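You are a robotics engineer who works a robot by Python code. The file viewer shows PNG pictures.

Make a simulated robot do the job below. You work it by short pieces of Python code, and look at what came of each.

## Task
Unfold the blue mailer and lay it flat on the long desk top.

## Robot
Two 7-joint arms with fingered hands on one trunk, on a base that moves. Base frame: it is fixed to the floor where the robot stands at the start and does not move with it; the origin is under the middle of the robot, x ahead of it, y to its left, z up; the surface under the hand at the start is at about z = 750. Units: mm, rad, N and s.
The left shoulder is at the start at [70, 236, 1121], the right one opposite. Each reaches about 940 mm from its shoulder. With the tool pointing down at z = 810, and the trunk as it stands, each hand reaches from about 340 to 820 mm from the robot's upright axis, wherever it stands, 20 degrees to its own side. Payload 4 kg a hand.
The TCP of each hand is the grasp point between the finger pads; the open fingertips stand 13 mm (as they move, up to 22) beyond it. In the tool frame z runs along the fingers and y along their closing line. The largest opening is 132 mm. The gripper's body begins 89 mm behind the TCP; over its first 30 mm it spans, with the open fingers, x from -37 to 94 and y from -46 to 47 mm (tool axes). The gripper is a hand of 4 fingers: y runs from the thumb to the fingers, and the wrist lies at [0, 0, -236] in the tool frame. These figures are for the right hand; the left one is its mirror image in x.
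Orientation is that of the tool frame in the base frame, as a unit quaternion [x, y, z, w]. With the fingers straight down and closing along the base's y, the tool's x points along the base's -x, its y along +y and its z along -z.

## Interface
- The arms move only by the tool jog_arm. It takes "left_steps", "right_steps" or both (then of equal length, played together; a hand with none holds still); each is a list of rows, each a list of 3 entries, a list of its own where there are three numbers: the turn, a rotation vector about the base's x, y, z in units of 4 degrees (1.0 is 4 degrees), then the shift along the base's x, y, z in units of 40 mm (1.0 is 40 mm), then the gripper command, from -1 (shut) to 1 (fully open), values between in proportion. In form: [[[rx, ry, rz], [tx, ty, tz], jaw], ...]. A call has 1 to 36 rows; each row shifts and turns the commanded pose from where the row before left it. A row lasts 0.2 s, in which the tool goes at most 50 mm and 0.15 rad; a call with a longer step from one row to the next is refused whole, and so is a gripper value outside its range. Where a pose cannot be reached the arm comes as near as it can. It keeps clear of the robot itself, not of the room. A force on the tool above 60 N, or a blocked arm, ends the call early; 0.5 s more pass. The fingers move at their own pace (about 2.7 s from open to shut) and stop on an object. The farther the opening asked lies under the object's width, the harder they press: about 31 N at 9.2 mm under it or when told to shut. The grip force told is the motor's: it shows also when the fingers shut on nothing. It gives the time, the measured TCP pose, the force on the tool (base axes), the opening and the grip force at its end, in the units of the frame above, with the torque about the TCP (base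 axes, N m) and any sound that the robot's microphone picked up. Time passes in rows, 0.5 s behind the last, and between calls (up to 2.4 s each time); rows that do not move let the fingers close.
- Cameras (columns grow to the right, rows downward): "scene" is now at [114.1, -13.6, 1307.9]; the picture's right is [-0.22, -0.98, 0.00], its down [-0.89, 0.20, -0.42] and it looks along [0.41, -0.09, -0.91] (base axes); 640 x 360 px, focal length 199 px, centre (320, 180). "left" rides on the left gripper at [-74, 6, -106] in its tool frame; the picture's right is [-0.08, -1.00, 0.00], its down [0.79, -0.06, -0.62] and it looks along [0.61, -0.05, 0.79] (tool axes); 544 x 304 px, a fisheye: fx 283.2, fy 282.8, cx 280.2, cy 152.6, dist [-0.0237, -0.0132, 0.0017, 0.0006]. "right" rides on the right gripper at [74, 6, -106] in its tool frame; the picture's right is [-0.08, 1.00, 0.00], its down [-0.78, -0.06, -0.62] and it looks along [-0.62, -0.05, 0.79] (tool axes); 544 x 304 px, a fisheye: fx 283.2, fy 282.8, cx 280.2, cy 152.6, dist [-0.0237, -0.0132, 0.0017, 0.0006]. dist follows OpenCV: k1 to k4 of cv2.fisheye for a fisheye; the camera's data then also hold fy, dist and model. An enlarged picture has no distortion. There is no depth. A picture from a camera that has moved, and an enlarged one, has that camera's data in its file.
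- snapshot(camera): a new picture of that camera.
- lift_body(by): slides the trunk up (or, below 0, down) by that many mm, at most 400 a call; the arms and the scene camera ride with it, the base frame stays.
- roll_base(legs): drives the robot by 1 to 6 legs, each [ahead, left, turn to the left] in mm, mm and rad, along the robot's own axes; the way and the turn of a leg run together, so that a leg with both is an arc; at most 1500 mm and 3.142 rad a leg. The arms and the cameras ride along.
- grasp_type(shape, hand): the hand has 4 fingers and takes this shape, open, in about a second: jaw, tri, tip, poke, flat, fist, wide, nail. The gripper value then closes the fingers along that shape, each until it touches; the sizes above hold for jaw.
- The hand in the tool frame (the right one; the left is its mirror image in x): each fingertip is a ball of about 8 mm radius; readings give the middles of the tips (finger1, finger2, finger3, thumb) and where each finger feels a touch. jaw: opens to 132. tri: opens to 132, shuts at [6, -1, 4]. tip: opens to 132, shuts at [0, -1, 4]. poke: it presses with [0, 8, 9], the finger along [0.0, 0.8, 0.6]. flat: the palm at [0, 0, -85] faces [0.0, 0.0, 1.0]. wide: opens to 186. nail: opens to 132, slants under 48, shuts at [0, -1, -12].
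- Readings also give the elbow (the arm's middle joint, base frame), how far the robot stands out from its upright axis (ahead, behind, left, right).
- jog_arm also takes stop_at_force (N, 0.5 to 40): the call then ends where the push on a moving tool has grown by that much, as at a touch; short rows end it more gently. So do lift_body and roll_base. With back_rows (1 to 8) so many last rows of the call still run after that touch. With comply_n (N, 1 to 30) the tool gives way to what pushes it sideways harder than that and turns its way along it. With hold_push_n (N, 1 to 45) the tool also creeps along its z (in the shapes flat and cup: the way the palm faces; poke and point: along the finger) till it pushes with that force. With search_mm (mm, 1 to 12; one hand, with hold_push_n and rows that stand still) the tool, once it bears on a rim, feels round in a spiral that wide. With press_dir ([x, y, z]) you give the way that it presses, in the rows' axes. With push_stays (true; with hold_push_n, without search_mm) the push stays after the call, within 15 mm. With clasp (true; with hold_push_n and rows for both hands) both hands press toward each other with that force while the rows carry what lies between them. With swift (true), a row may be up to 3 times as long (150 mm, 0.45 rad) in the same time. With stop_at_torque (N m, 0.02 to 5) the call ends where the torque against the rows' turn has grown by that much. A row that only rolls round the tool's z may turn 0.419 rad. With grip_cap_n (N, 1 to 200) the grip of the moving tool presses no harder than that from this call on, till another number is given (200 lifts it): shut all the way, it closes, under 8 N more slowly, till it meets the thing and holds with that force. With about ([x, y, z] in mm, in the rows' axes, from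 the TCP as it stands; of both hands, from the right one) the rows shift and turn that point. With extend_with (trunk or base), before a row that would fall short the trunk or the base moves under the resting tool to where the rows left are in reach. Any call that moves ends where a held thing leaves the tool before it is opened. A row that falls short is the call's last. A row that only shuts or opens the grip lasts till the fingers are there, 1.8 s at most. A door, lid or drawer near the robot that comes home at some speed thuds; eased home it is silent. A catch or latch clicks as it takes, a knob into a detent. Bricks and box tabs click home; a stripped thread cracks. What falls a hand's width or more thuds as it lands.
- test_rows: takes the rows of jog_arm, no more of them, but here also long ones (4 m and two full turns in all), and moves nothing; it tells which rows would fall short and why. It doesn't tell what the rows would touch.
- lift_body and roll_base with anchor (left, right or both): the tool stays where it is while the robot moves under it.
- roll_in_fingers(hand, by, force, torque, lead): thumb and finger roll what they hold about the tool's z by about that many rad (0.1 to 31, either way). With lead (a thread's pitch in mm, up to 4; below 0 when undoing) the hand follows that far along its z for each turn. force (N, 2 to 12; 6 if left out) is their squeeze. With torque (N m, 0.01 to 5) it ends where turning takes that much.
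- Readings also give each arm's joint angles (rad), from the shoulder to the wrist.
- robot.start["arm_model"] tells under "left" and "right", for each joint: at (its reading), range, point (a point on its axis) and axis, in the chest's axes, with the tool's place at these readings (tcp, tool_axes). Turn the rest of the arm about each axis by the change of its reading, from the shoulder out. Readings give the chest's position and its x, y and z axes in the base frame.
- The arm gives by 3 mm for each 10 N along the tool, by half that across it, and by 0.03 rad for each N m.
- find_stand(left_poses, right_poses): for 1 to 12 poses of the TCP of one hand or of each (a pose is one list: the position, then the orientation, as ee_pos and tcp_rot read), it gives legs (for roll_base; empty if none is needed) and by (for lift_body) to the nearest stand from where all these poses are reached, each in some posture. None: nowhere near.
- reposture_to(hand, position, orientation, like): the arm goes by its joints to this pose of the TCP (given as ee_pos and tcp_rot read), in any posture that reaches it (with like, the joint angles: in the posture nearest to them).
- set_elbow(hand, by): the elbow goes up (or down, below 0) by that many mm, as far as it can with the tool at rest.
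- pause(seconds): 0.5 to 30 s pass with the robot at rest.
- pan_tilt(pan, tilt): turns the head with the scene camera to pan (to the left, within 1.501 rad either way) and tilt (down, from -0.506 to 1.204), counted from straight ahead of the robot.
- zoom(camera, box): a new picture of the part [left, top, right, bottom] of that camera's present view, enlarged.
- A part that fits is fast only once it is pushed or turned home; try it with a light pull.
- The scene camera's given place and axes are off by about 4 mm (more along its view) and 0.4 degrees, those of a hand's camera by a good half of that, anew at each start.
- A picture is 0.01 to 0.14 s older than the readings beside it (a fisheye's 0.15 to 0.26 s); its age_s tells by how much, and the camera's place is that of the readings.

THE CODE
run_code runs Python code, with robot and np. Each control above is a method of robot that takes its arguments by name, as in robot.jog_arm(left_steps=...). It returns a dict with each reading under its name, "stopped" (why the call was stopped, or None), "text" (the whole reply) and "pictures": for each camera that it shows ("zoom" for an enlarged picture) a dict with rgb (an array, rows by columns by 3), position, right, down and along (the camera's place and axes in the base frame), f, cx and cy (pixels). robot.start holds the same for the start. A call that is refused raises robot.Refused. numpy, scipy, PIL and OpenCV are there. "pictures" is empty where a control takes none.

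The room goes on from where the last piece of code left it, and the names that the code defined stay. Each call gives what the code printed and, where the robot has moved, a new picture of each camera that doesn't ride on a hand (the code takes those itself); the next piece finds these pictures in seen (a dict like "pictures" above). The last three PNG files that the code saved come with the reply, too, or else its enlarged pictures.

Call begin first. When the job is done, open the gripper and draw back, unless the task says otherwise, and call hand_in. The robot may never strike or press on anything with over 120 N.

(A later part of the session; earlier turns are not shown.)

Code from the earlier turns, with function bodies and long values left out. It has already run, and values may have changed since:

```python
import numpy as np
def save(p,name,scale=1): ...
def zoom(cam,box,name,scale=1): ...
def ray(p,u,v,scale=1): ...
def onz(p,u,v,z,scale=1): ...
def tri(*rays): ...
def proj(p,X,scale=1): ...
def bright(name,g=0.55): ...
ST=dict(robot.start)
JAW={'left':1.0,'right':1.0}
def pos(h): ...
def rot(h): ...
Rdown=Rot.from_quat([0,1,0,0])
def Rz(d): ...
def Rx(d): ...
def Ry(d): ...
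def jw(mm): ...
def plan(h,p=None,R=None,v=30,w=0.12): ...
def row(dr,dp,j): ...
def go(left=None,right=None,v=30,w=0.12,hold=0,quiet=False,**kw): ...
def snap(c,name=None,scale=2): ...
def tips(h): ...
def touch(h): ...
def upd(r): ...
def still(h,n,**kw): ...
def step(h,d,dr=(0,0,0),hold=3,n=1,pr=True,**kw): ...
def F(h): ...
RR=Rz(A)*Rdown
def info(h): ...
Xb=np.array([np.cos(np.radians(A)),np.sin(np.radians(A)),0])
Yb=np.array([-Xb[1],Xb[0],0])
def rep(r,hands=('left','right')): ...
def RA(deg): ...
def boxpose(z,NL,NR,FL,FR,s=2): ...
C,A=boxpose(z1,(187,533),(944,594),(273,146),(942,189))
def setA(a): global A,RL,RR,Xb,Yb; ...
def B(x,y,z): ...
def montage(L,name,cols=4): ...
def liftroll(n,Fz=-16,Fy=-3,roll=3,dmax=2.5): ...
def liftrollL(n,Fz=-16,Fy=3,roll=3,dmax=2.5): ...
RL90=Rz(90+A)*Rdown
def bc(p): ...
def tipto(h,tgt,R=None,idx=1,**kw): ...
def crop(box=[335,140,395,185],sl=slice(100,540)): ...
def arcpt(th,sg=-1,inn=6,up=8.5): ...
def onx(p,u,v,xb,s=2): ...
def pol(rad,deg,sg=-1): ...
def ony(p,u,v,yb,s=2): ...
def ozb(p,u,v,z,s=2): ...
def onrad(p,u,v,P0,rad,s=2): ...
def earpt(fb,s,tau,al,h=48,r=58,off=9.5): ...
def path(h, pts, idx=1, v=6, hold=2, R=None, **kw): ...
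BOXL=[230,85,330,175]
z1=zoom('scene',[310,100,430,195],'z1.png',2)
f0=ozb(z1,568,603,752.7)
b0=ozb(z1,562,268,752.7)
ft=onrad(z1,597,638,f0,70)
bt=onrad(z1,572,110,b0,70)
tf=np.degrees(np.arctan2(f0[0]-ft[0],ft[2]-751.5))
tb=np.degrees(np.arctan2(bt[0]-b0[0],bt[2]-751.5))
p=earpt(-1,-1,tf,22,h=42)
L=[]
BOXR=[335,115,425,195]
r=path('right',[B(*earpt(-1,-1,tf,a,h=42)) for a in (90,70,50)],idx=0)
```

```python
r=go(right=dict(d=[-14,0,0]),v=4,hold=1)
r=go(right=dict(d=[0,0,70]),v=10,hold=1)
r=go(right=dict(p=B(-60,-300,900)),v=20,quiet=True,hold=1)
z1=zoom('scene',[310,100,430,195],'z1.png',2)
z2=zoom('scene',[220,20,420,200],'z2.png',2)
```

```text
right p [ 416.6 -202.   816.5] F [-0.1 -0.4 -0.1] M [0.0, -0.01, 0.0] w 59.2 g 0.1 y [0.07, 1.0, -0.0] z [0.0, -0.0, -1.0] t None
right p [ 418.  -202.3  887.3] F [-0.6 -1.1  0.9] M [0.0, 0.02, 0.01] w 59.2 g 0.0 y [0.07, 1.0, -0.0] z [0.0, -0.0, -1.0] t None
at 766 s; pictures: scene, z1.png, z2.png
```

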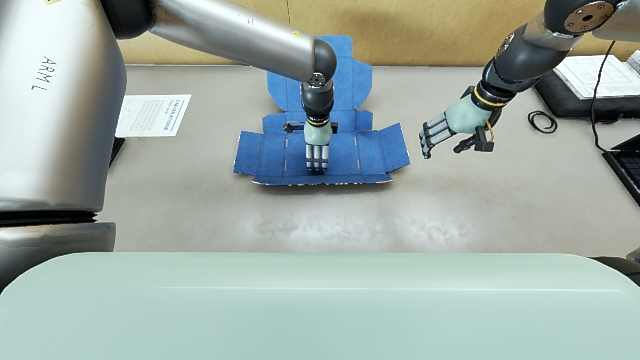

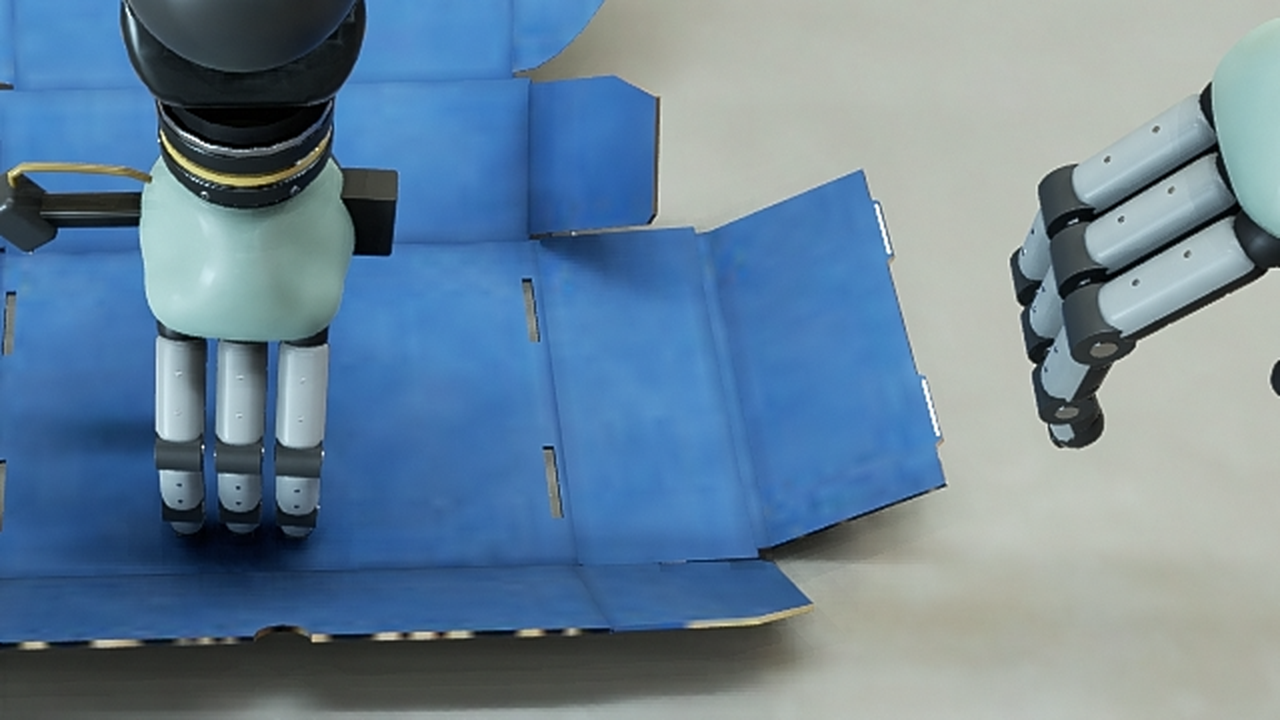

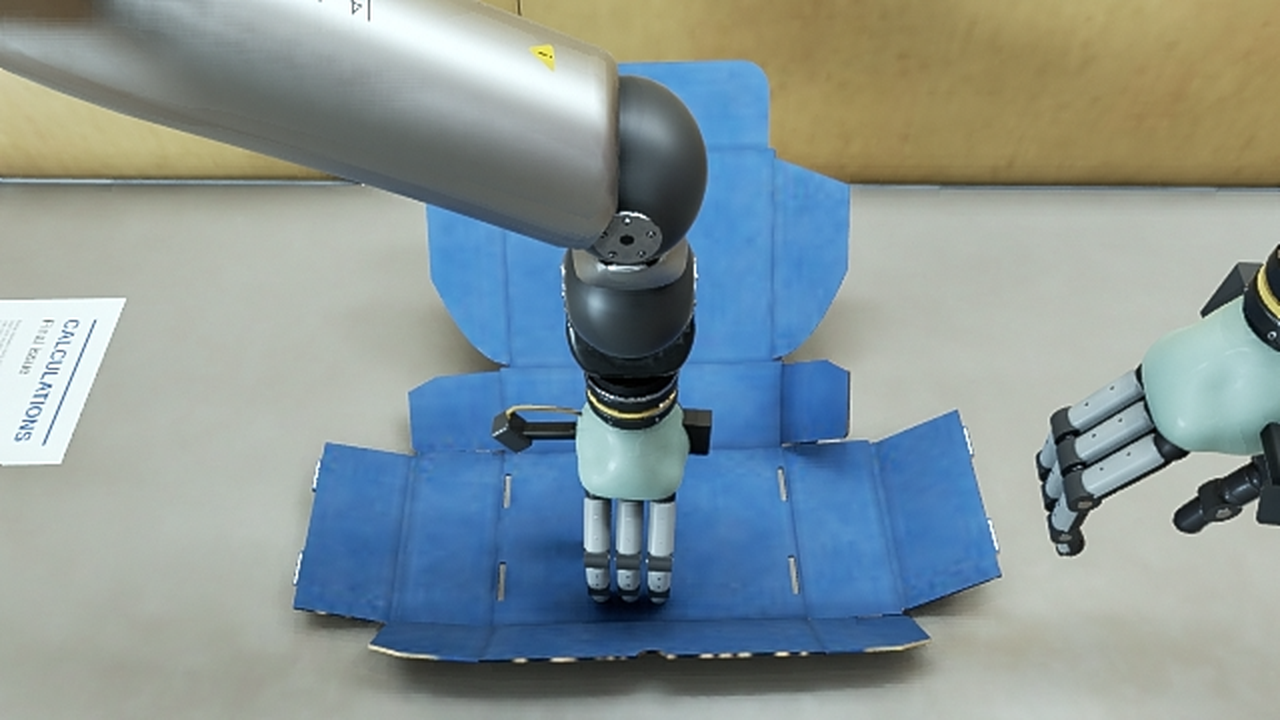

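```python
def slotpose(z,LF,LN,RF,RN,s=2):
    P=[onz(z,*a,752.7,s) for a in (LN,RN,LF,RF)]
    c=np.mean(P,0); y=(P[0]-P[1]+P[2]-P[3]); a=np.degrees(np.arctan2(-y[0],y[1])); print(P,c,a); return c,a
c_,a_=slotpose(z2,(507,490),(502,581),(783,483),(793,574))
setA(a_); C=c_+Yb*3
b0=ozb(z1,531,238,752.7); bt=onrad(z1,529,80,b0,70); tb=np.degrees(np.arctan2(bt[0]-b0[0],bt[2]-751.5)); print(b0,bt,tb)
r=go(right=dict(j=jw(14),R=RR),hold=5,quiet=True)
p=earpt(1,-1,tb,30,h=42); print(p)
r=tipto('right',B(p[0],p[1],885),RR,idx=2,v=15,hold=1,quiet=True)
r=path('right',[B(*p)],idx=2,v=10,stop_at_force=3)
L=[]; BOXR=[325,85,425,175]
for seg in ([45,60,75,85],[92,98],[104]):
    r=path('right',[B(*earpt(1,-1,tb,a,h=42,r=56)) for a in seg],idx=2); L.append(crop(BOXR))
    if np.linalg.norm(F('right'))>3: break
r=upd(robot.pause(seconds=5))
r=go(right=dict(d=[-10,0,80]),v=10,hold=1); L.append(crop(BOXR))
montage(L,'m.png',2)
```

```text
[array([455. , 113.1, 752.7]), array([ 461.9, -126.5,  752.7]), array([547.6, 116.1, 752.7]), array([ 555.4, -125.6,  752.7])] [505.   -5.7 752.7] 1.755734662431424
[  88.6 -128.6  752.7] [ 138.6 -125.1  803.2] 44.02397186993859
[  77.2 -143.8  819.9]
right tip [  75.  -144.9  820.3] F [ 0.2 -0.1 -0.2] None 
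right tip [ 107.5 -177.7  791.8] F [-0.2  0.2  0. ] [None, None, [-27.4, 14.0, 14.5], None] 
right tip [ 116.1 -179.6  784.7] F [-0.   0.1  0.1] [None, None, [-28.5, 14.4, 14.4], None] 
right tip [ 119.1 -180.   777.2] F [-0.8  0.4  1. ] [None, None, [-27.7, 14.4, 14.8], None] 
right p [ 596.3 -194.6  860.8] F [-0.4  0.6 -0.3] M [-0.02, -0.01, -0.01] w 14.4 g 0.0 y [-0.03, 1.0, 0.0] z [-0.0, -0.0, -1.0] t None
at 786 s; pictures: scene, m.png
```

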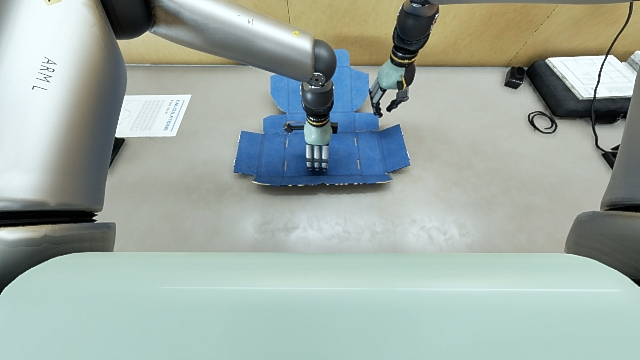

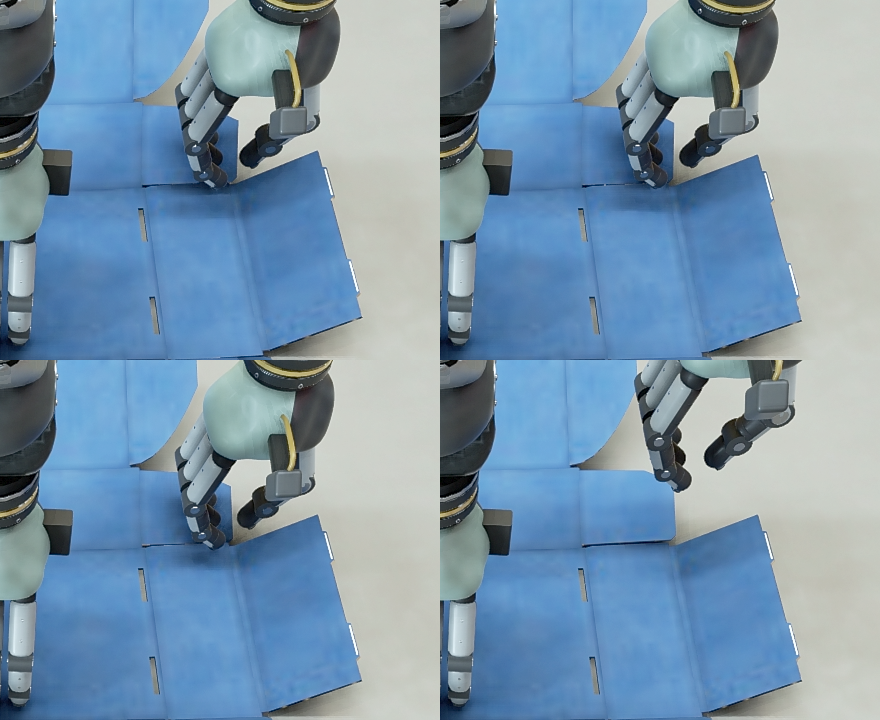

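```python
r=tipto('right',B(130,-105,840),idx=1,v=15,hold=1,quiet=True)
r=tipto('right',B(130,-105,770),idx=1,v=4,hold=1,stop_at_force=4)
r=go(right=dict(d=[0,0,-12]),v=2,stop_at_force=5,quiet=True)
r=still('right',8,hold_push_n=8);rep(r,['right'])
r=upd(robot.pause(seconds=30))
r=go(right=dict(d=[0,0,80]),v=10,quiet=True)
r=go(right=dict(p=B(60,-300,900)),v=20,quiet=True,hold=1)
z2=zoom('scene',[220,20,420,200],'z2.png',2)
pr=snap('right','right.png')
```

```text
right p [ 639.7 -118.6  774.5] F [-0.1  0.  -1.3] M [-0.05, -0.03, 0.02] w 14.1 g 0.0 y [-0.03, 1.0, -0.0] z [-0.0, -0.0, -1.0] t None
right p [ 638.6 -118.3  767.4] F [-0.4  0.4  7.2] M [-0.07, -0.03, -0.01] w 15.1 g 0.0 y [-0.03, 1.0, -0.0] z [0.0, -0.0, -1.0] t [None, [0.2, 14.4, 14.0], [-22.9, 14.0, 14.3], [0.1, -19.8, 13.7]]
at 831 s; pictures: scene, z2.png, right.png
```

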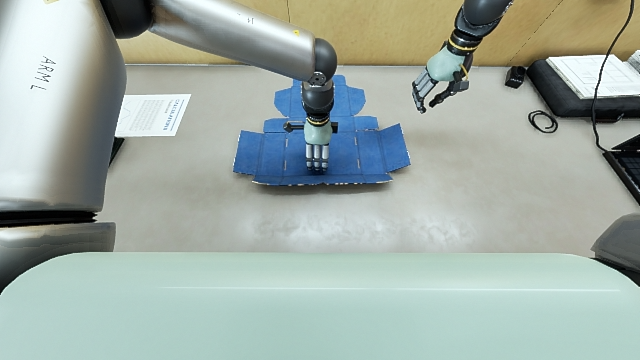

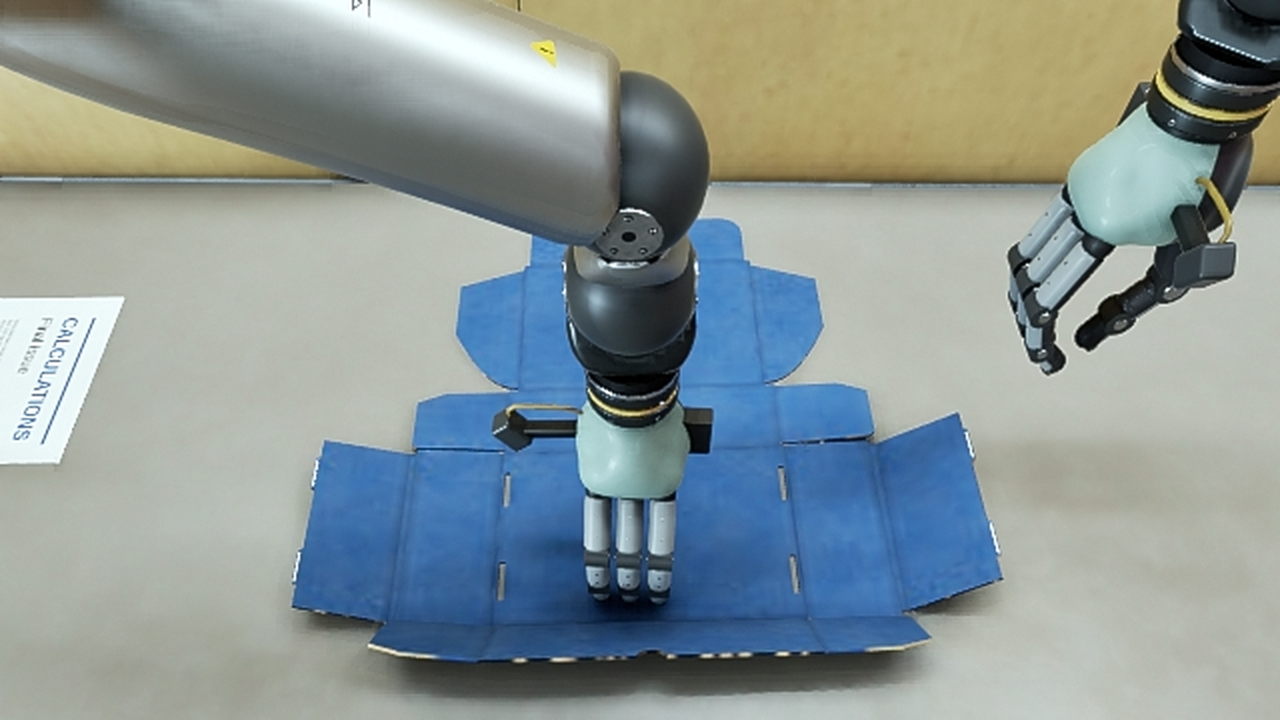

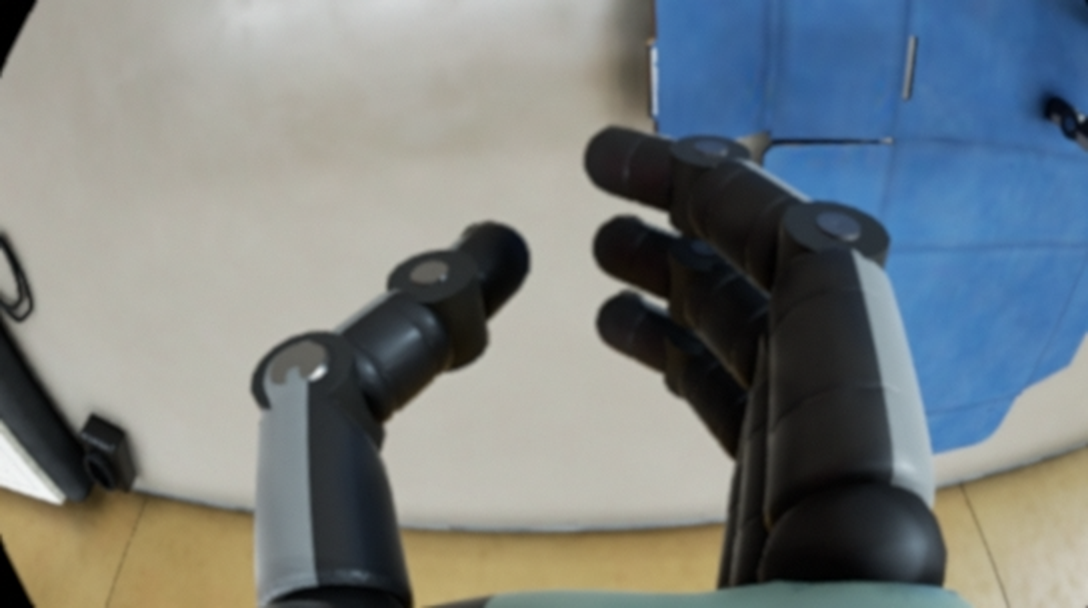

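```python
RR90=Rz(90+A)*Rdown; RL90=Rz(90+A)*Rdown
r=tipto('right',B(-128,-95,870),RR90,idx=1,v=15,hold=1,quiet=True)
r=tipto('right',B(-128,-95,815),idx=1,v=10,hold=1,stop_at_force=4)
r=path('right',[B(-134,-95,795),B(-140,-95,780),B(-143,-95,770)],v=3,stop_at_force=5)
r=go(right=dict(d=[0,0,-12]),v=2,stop_at_force=5,quiet=True)
r=still('right',8,hold_push_n=8);rep(r,['right'])
z1=zoom('scene',[220,100,420,200],'z1.png',2)
for i in range(2): r=upd(robot.pause(seconds=30))
r=go(right=dict(d=[0,0,80]),v=10,quiet=True)
r=tipto('right',B(0,-255,850),RR,idx=1,v=15,hold=1,quiet=True)
z2=zoom('scene',[220,100,420,200],'z2.png',2)
```

```text
right p [396.7 -99.2 821.1] F [-0.7  0.2  0.5] M [0.07, 0.03, 0.03] w 15.0 g 0.0 y [-1.0, -0.03, 0.01] z [-0.01, 0.0, -1.0] t None
right tip [-142.9  -95.1  771. ] F [0.3 0.  1.8] [None, [1.5, 14.0, 14.9], None, None] 
right p [ 380.5 -102.6  767.7] F [ 0.  -1.3  7.3] M [-0.04, -0.16, -0.01] w 14.7 g 0.0 y [-1.0, -0.03, -0.0] z [0.0, 0.0, -1.0] t [None, None, None, [-0.4, -18.4, 14.1]]
at 912 s; pictures: scene, z1.png, z2.png
```

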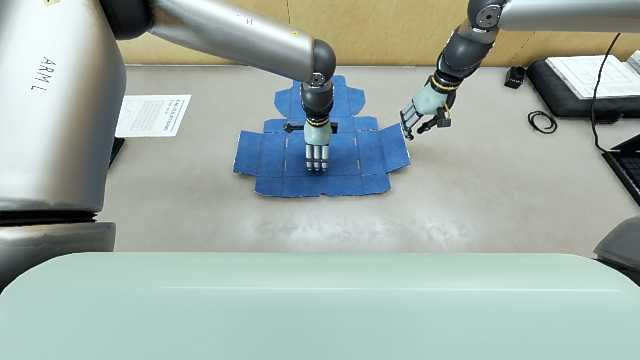

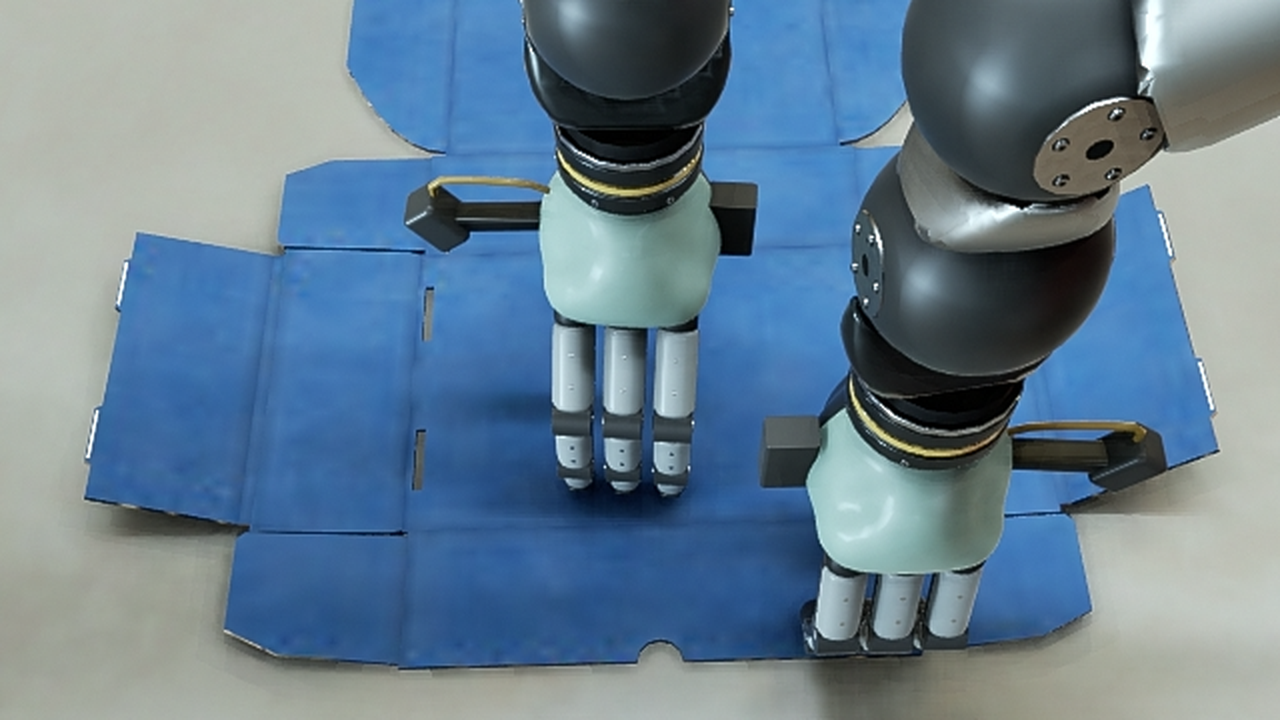

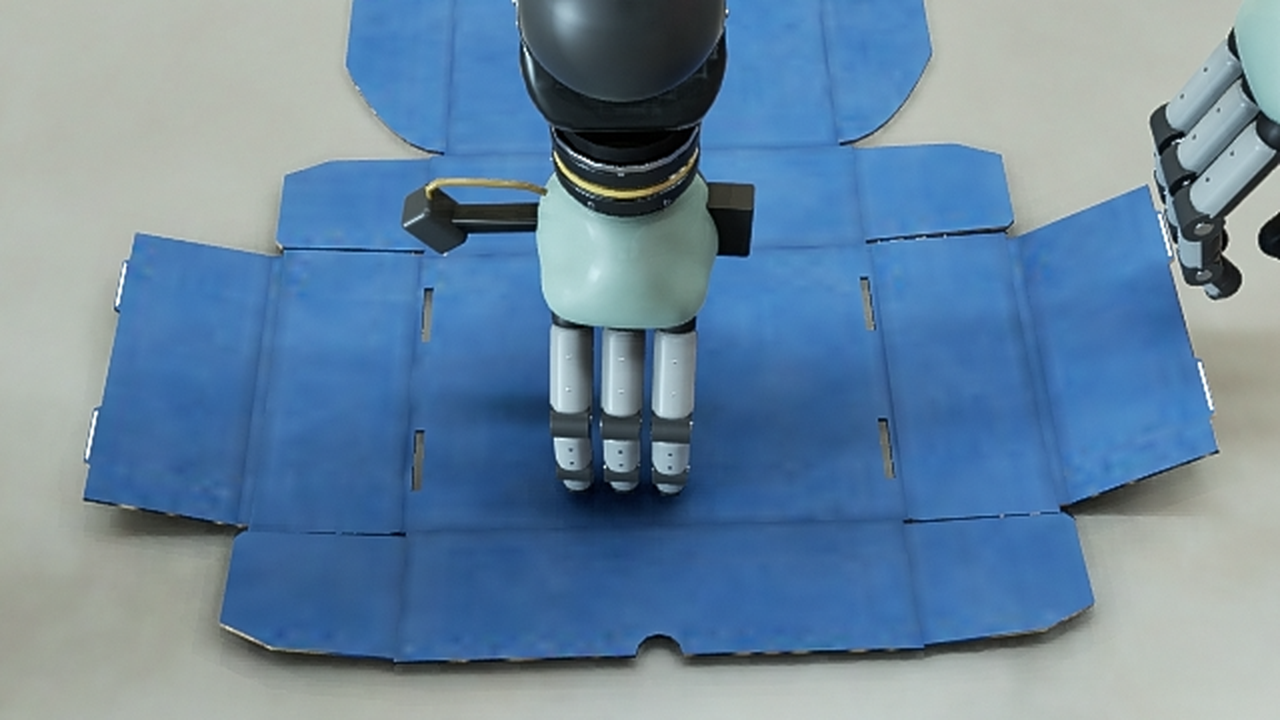

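```python
r=go(right=dict(p=B(-100,-260,880)),v=20,quiet=True)
r=upd(robot.grasp_type(shape='tip',hand='right'))
r=go(right=dict(j=jw(50)),hold=8)
print(ST['right_fingertips'],ST['right_joint angles'])
def Rful(yaw,psi=35): return Rz(A+yaw)*Ry(-psi)*Rz(-90)*Rdown
for yaw in (0,20,35):
    R=Rful(yaw); rows=[]; p0=pos('right'); R0=rot('right')
    pts=[B(-125,-262,830),B(-110,-258,762),B(-77,-250,762),B(-77,-222,762)]
    for q in pts:
        p=q-R.apply(ST['right_fingertips'][3]); rows.append(row((R*R0.inv()).as_rotvec(),p-p0,JAW['right'])); p0=p; R0=R
    print(yaw,robot.test_rows(right_steps=rows)['text'][:500])
```

```text
right p [ 410.5 -265.8  881. ] F [-0.1  0.   0.1] M [0.0, 0.03, 0.0] w 50.5 g 0.0 y [-0.03, 1.0, 0.0] z [-0.0, 0.0, -1.0] t None
[[23.3, 101.5, -12.0], [-0.1, 33.1, 5.4], [-23.5, 97.7, -8.2], [0.0, -35.0, 4.3]] [2.243, 0.944, -2.149, 2.278, -1.314, 0.276, 1.223]
0 right hand would fall short: row 1, 2 (row 1: joint 4 at its end (1 is at the shoulder); short by 12.0 mm and 0.733 rad; another posture of the arm reaches the last pose; with extend_with the robot looks for a place from which the rows are in reach)
right fingertips at the last pose, as now bent (base frame): [[537.0, -200.0, 854.0], [491.0, -225.0, 801.0], [537.0, -246.0, 848.0], [434.0, -226.0, 763.0]]
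20 right hand would fall short: row 1, 2 (row 1: joint 4 at its end (1 is at the shoulder); short by 9.0 mm and 0.419 rad; another posture of the arm reaches the last pose; with extend_with the robot looks for a place from which the rows are in reach)
right fingertips at the last pose, as now bent (base frame): [[521.0, -167.0, 854.0], [486.0, -206.0, 801.0], [538.0, -210.0, 848.0], [434.0, -227.0, 763.0]]
35 right hand would fall short: row 1 (row 1: joint 4 at its end (1 is at the shoulder); short by 5.0 mm and 0.14 rad; another posture of the arm reaches the last pose; with extend_with the robot looks for a place from which the rows are in reach)
right fingertips at the last pose, as now bent (base frame): [[503.0, -146.0, 854.0], [479.0, -193.0, 801.0], [530.0, -184.0, 848.0], [434.0, -227.0, 763.0]]
at 918 s; pictures: scene
```

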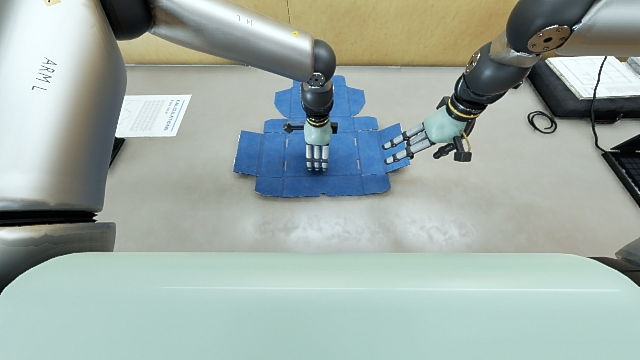

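```python
r=upd(robot.grasp_type(shape='poke',hand='right'))
r=go(left=dict(d=[0,0,22]),v=8,quiet=True)
r=go(left=dict(p=B(0,10,785),R=RL90,j=1),hold=6,quiet=True)
r=go(left=dict(d=[0,0,-24]),v=2,stop_at_force=3,quiet=True)
r=still('left',6,hold_push_n=7);rep(r,['left'])
r=go(left=dict(d=[0,140,0]),v=6,hold=1,hold_push_n=7)
r=go(left=dict(d=[0,0,100]),v=12,quiet=True)
r=go(left=dict(p=[480,330,900],R=Rdown),v=20,hold=1,quiet=True)
print(ST['right_fingertips'],ST['right_shape'])
z2=zoom('scene',[180,60,400,205],'z2.png',2)
```

```text
left p [505.2   8.7 764.3] F [-0.   0.5  5.1] M [0.03, 0.07, 0.01] w 132.0 g 0.0 y [-1.0, -0.03, 0.0] z [-0.0, -0.0, -1.0] t [[-22.8, 74.0, 12.4], [0.0, 74.2, 11.9], [22.9, 75.1, 12.0], [-0.3, -76.0, 12.0]]
left p [504.4 144.4 765.2] F [-0.2 -2.3  5.8] M [-0.04, 0.19, 0.07] w 131.7 g 0.1 y [-1.0, -0.03, 0.0] z [-0.0, -0.01, -1.0] t [[-23.5, 73.5, 11.6], [-0.5, 74.0, 12.9], [23.6, 74.8, 11.6], [-0.4, -76.4, 12.5]]
[[22.9, 11.1, -32.6], [-0.3, 10.7, -33.2], [-22.7, 11.1, -33.3], [0.3, 1.2, 4.0]] poke
at 937 s; pictures: scene, z2.png
```

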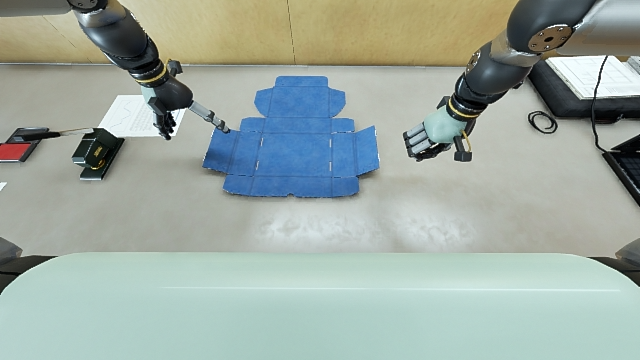

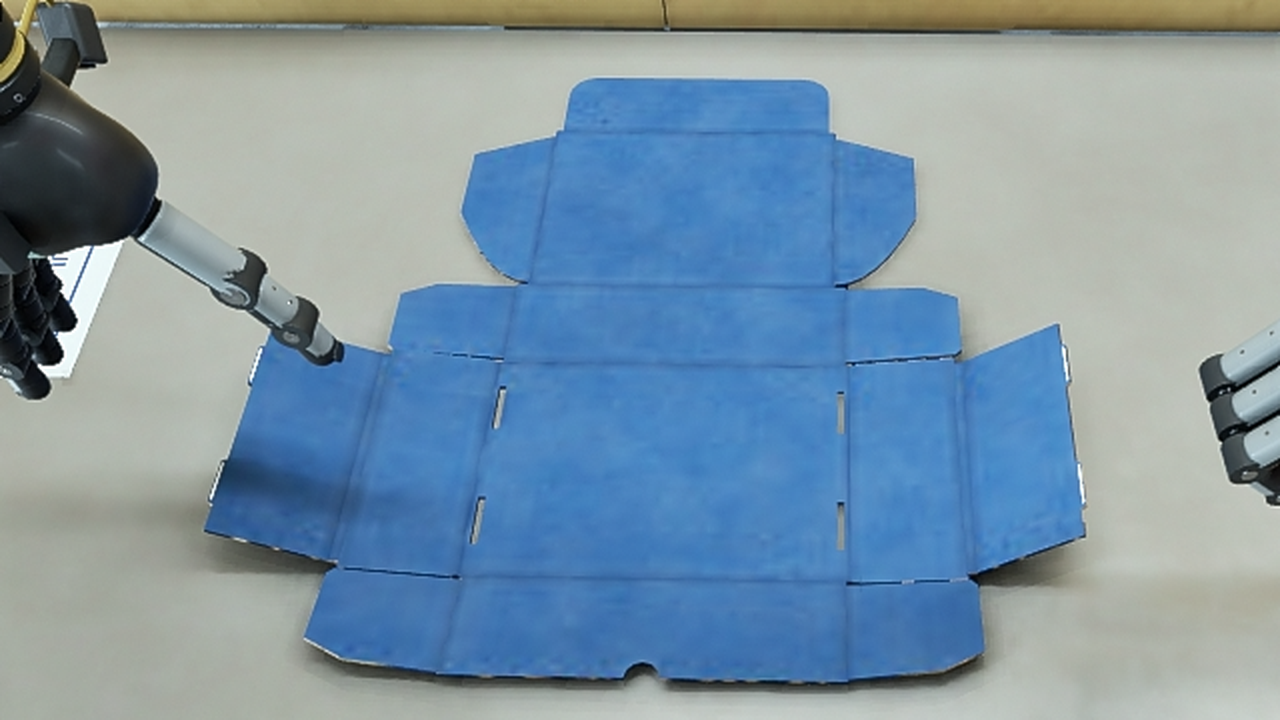

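```python
c_,a_=slotpose(z2,(500,408),(477,521),(841,413),(840,525))
setA(a_); C=c_+Yb*3
RD=Rz(A)*Rdown
r=go(right=dict(p=[400,-330,880]),v=20,quiet=True)
r=tipto('left',B(42,-106,850),RD,v=20,quiet=True,hold=1)
print(bc(tips('left')[1]),bc(tips('left')[3]))
r=tipto('left',B(42,-106,768),v=6,hold=1,stop_at_force=5)
r=go(left=dict(d=[0,0,-12]),v=2,stop_at_force=4,quiet=True)
r=still('left',8,hold_push_n=8);rep(r,['left'])
r=upd(robot.pause(seconds=5))
T=tips('left')[1]
r=step('left',[0,0,3],dr=-Xb*25,n=8,hold=2,about=(T-pos('left')).tolist())
r=still('left',8,hold_push_n=8,press_dir=[0,0,-1]);rep(r,['left'])
print(bc(tips('left')[1]),bc(tips('left')[3]))
def Rful(yaw,psi=25): return Rz(A+yaw)*Ry(-psi)*Rz(-90)*Rdown
for yaw in (20,35):
    R=Rful(yaw); rows=[]; p0=pos('right'); R0=rot('right')
    pts=[B(-115,-262,820),B(-108,-256,762),B(-79,-247,762),B(-79,-222,762)]
    for q in pts:
        p=q-R.apply(ST['right_fingertips'][3]); rows.append(row((R*R0.inv()).as_rotvec(),p-p0,JAW['right'])); p0=p; R0=R
    print(yaw,robot.test_rows(right_steps=rows)['text'][:500])
z1=zoom('scene',[300,100,420,200],'z1.png',2)
```

```text
[array([456.4, 207.1, 752.7]), array([453.7, -33.1, 752.7]), array([549. , 204.2, 752.7]), array([545. , -35.8, 752.7])] [501.   85.6 752.7] -0.7979545291632559
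[  41.9 -107.4  849.4] [  42.1 -256.6  851.7]
left p [540.9 -90.8 775.5] F [-1.   0.2  0.2] M [0.02, -0.03, 0.0] w 131.6 g 0.2 y [0.01, 1.0, -0.0] z [-0.0, -0.0, -1.0] t None
left p [539.9 -92.3 764.9] F [-0.5  0.1  7. ] M [0.13, -0.02, 0.01] w 132.3 g 0.1 y [0.01, 1.0, 0.0] z [0.0, 0.0, -1.0] t [[-23.1, 73.7, 12.2], [-0.2, 75.4, 12.8], [22.3, 74.0, 12.1], [0.1, -76.4, 12.5]]
[540.1 -83.8 797.8] F [0.  1.2 3.5] other [ 0.1 -0.2  0.1] t [[-21.4, 82.7, 10.8], None, [24.5, 81.1, 11.0], None]  []
left p [539.8 -82.  796.8] F [-0.4  0.7  7.1] M [0.61, 0.15, 0.02] w 130.5 g 0.0 y [0.01, 0.91, -0.41] z [-0.01, -0.41, -0.91] t [[-22.2, 79.5, 11.2], None, [23.3, 80.8, 10.5], None]
[  41.5 -104.6  761.8] [  41.7 -238.9  824.7]
20 right hand would fall short: row 1, 2 (row 1: joint 4 at its end (1 is at the shoulder); short by 70.0 mm and 0.541 rad; another posture of the arm reaches the last pose; with extend_with the robot looks for a place from which the rows are in reach)
right fingertips at the last pose, as now bent (base frame): [[405.0, -113.0, 799.0], [412.0, -135.0, 799.0], [420.0, -156.0, 799.0], [418.0, -133.0, 761.0]]
35 right hand would fall short: row 1, 2 (row 1: joint 4 at its end (1 is at the shoulder); short by 54.0 mm and 0.349 rad; another posture of the arm reaches the last pose; with extend_with the robot looks for a place from which the rows are in reach)
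right fingertips at the last pose, as now bent (base frame): [[400.0, -117.0, 799.0], [413.0, -136.0, 799.0], [426.0, -155.0, 799.0], [418.0, -133.0, 761.0]]
at 961 s; pictures: scene, z1.png
```

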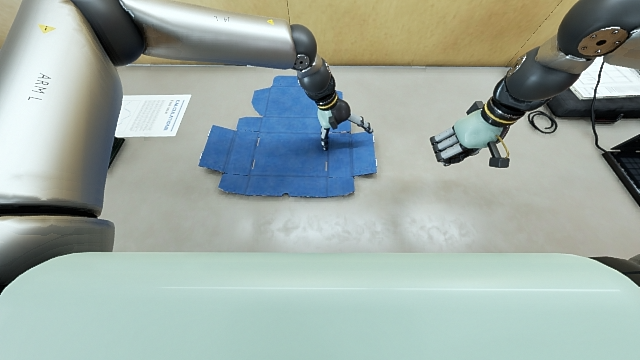

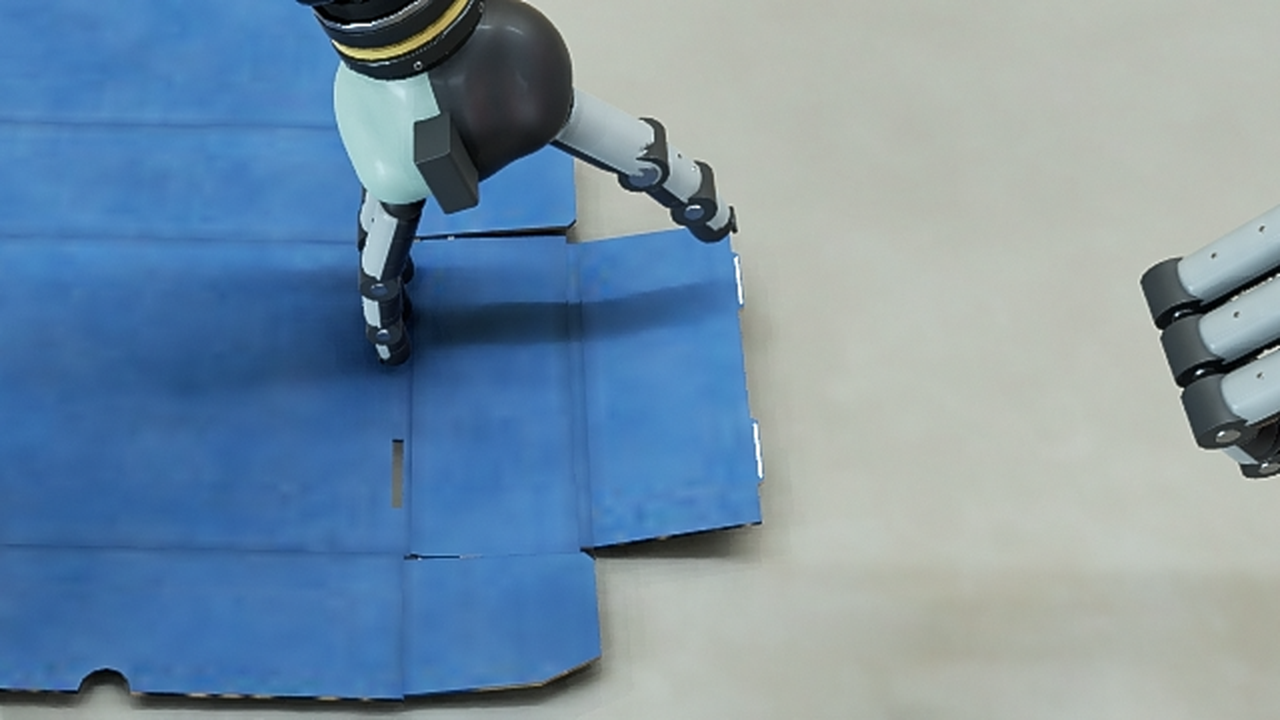

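```python
r=upd(robot.lift_body(by=110,anchor='left')); rep(r)
for yaw in (20,30):
    R=Rful(yaw); rows=[]; p0=pos('right'); R0=rot('right')
    pts=[B(-115,-262,820),B(-108,-256,762),B(-79,-247,762),B(-79,-222,762)]
    for q in pts:
        p=q-R.apply(ST['right_fingertips'][3]); rows.append(row((R*R0.inv()).as_rotvec(),p-p0,JAW['right'])); p0=p; R0=R
    print(yaw,robot.test_rows(right_steps=rows)['text'][:500])
print(onx(z1,761,523,-83),onx(z1,595,547,-84),onx(z1,405,556,-88))
```

```text
left p [540.5 -83.  797.3] F [ 0.  -0.3 10.4] M [0.7, 0.09, 0.07] w 130.6 g 0.1 y [0.01, 0.91, -0.41] z [-0.01, -0.41, -0.91] t [None, [0.0, 82.0, 11.4], [22.2, 80.6, 10.7], None]
right p [ 398.8 -330.2  987.2] F [-1.   0.1 -0.4] M [-0.01, -0.02, -0.02] w 0.0 g 0.0 y [-0.04, 1.0, 0.01] z [-0.0, 0.01, -1.0] t None
20 every row is in reach
right fingertips at the last pose, as now bent (base frame): [[406.0, -112.0, 801.0], [413.0, -134.0, 801.0], [421.0, -156.0, 801.0], [419.0, -132.0, 763.0]]
30 every row is in reach
right fingertips at the last pose, as now bent (base frame): [[402.0, -115.0, 801.0], [414.0, -135.0, 801.0], [425.0, -155.0, 801.0], [419.0, -132.0, 763.0]]
[ -83.  -265.3  777.2] [ -84.  -197.5  755.2] [ -88.  -113.7  751.9]
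at 963 s; pictures: scene
```

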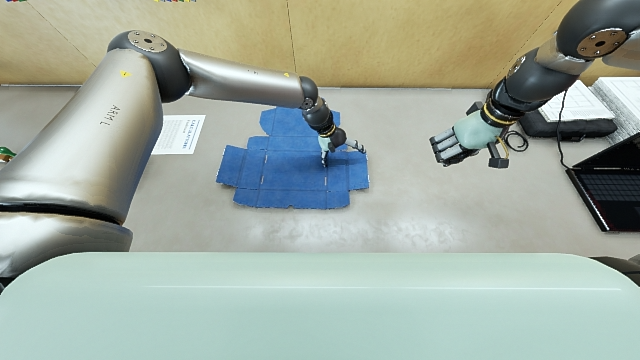

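```python
C=C+Yb*13
Rf=Rful(22)
r=tipto('right',B(-115,-262,850),Rf,idx=3,v=15,w=0.08,hold=1)
r=tipto('right',B(-108,-256,775),idx=3,v=10,hold=1,stop_at_force=3)
r=go(right=dict(d=[0,0,-20]),v=2,stop_at_force=2)
print(bc(tips('right')[3]),ST['right_joint angles'])
r=step('right',[0,0,2.0])
z1=zoom('scene',[310,140,400,225],'z1.png',2)
pr=snap('right','right.png'); pl=snap('left','left.png')
```

```text
right p [ 380.  -159.   853.6] F [-0.3  0.5  0.4] M [0.0, 0.02, 0.05] w 0.0 g 0.0 y [0.85, 0.33, 0.42] z [0.39, 0.15, -0.91] t None
right p [ 387.1 -156.   777.7] F [0.9 0.3 0.3] M [0.02, -0.01, 0.02] w 0.0 g 0.0 y [0.85, 0.33, 0.42] z [0.39, 0.15, -0.91] t None
STOPPED: stopped in row 10 (right hand): the force on the tool changed by as much as was asked; the commanded pose now lies on the row's line, as far along as the tool got
right p [ 388.6 -155.5  762.3] F [-1.1 -0.4  1.3] M [0.01, -0.02, 0.01] w 0.0 g 0.1 y [0.85, 0.33, 0.42] z [0.39, 0.15, -0.91] t [None, None, None, [0.4, -2.9, 11.5]]
[-107.7 -257.8  759.5] [0.899, 0.953, -1.58, 2.281, -0.908, -0.951, 2.119]
[ 389.  -156.3  762.7] F [ 0.3 -0.   0.3] other [0.1 0.  0.6] t None  []
at 975 s; pictures: scene, z1.png, right.png, left.png
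```

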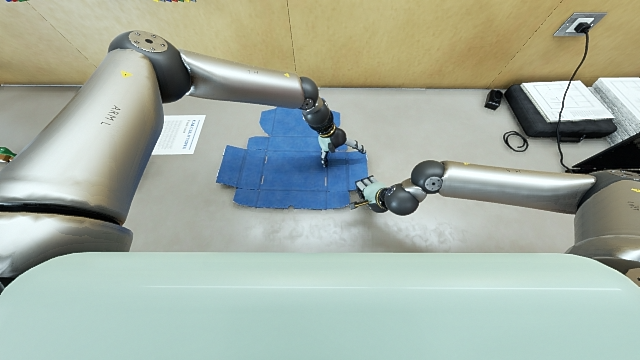

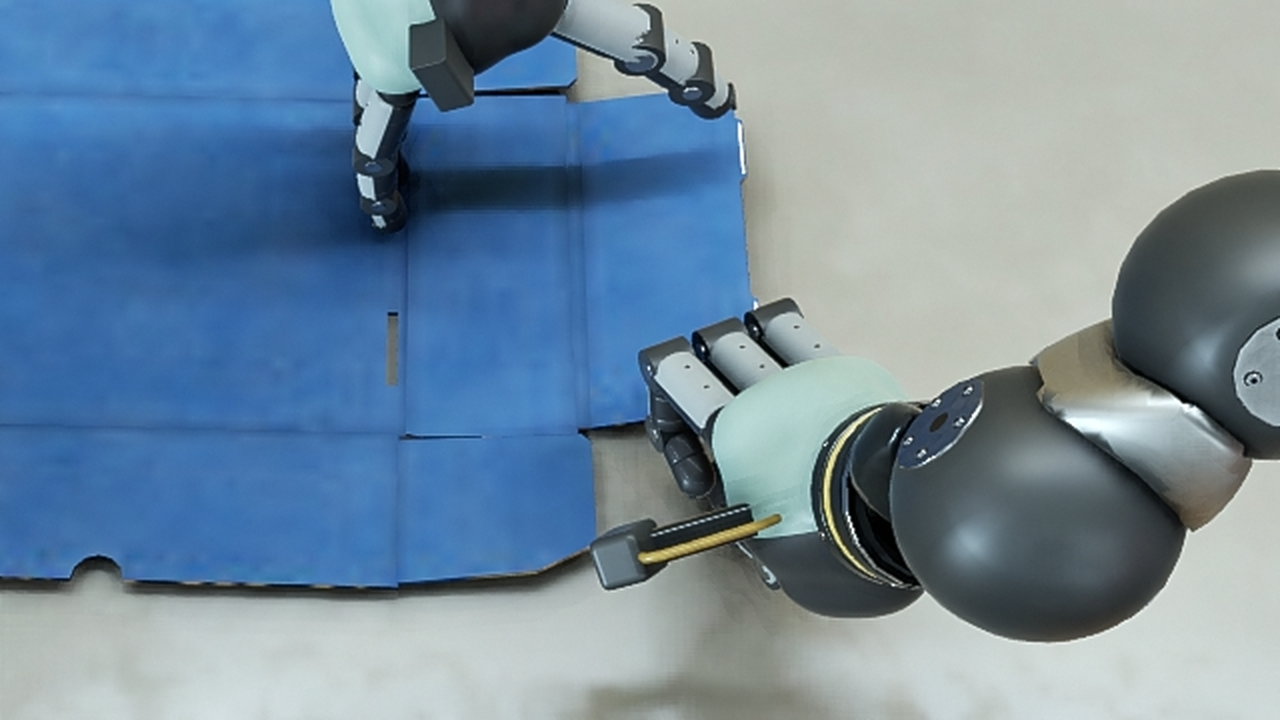

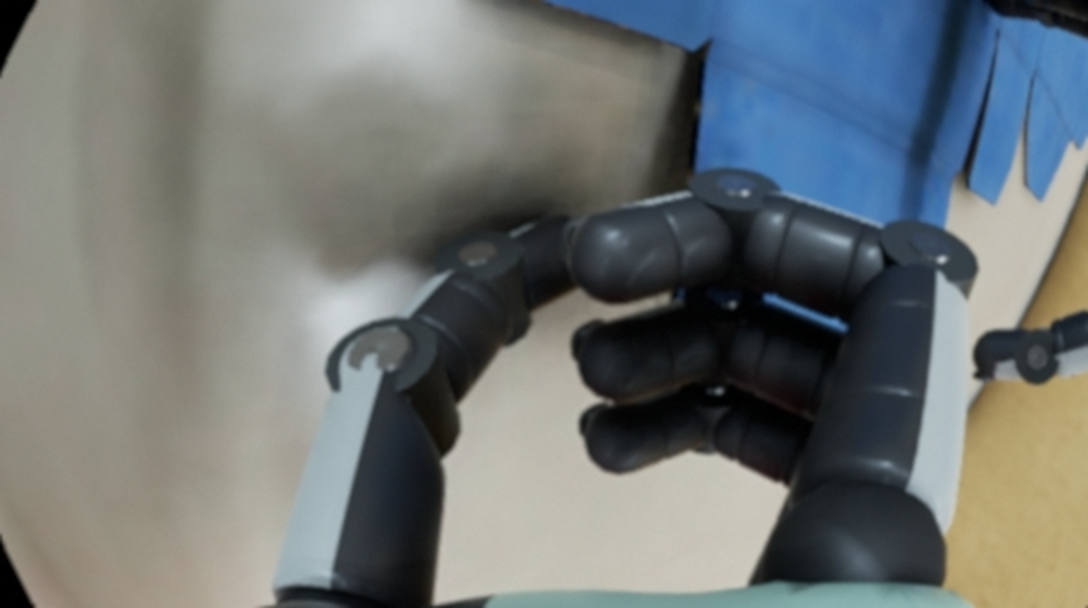

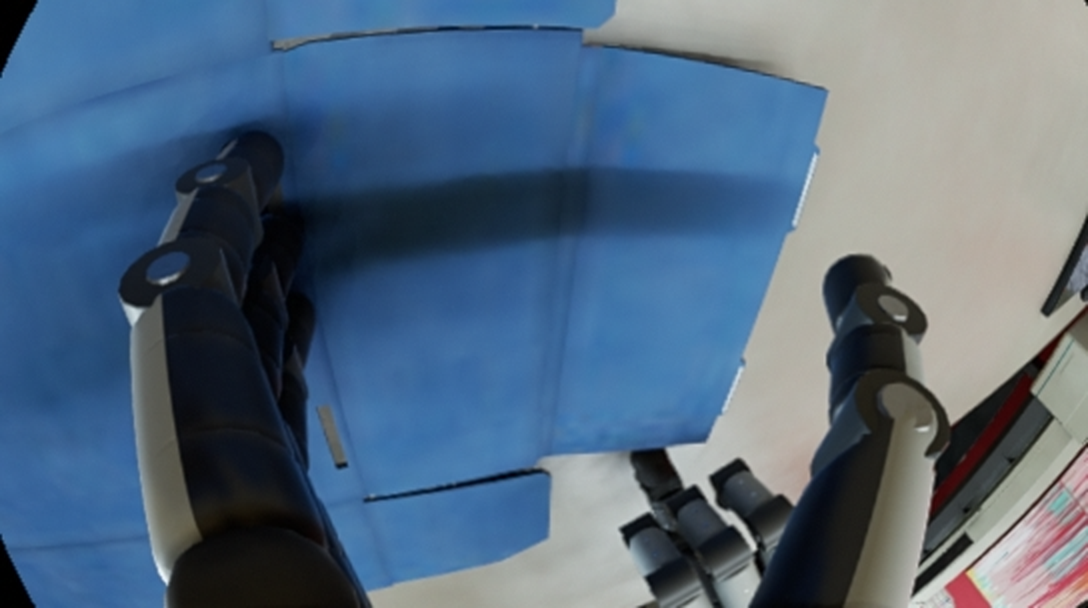

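```python
print(ST['right_elbow'])
r=still('left',8,hold_push_n=10,press_dir=[0,0,-1],push_stays=True);rep(r,['left'])
r=path('right',[B(-95,-262,760.5),B(-79,-260,760.5)],idx=3,v=2,stop_at_force=2.5)
pl=snap('left','left.png')
r=path('right',[B(-78,-240,760.5),B(-78,-222,760.5)],idx=3,v=2,stop_at_force=3)
pl=snap('left','left2.png'); pr=snap('right','right.png')
```

```text
[248.1, -499.1, 1100.0]
left p [541.3 -83.8 794.7] F [-0.9 -0.5  8.7] M [0.59, 0.04, 0.09] w 130.1 g 0.0 y [0.01, 0.92, -0.39] z [-0.01, -0.39, -0.92] t [[-23.0, 81.2, 10.7], [-0.7, 81.0, 10.8], [22.7, 80.9, 11.8], None]
right tip [ -80.3 -257.   761.8] F [-0.2  0.   0.5] None 
right tip [ -77.3 -223.1  759.4] F [-0.3  0.1  0.1] None
at 985 s; pictures: scene, left.png, left2.png, right.png
```

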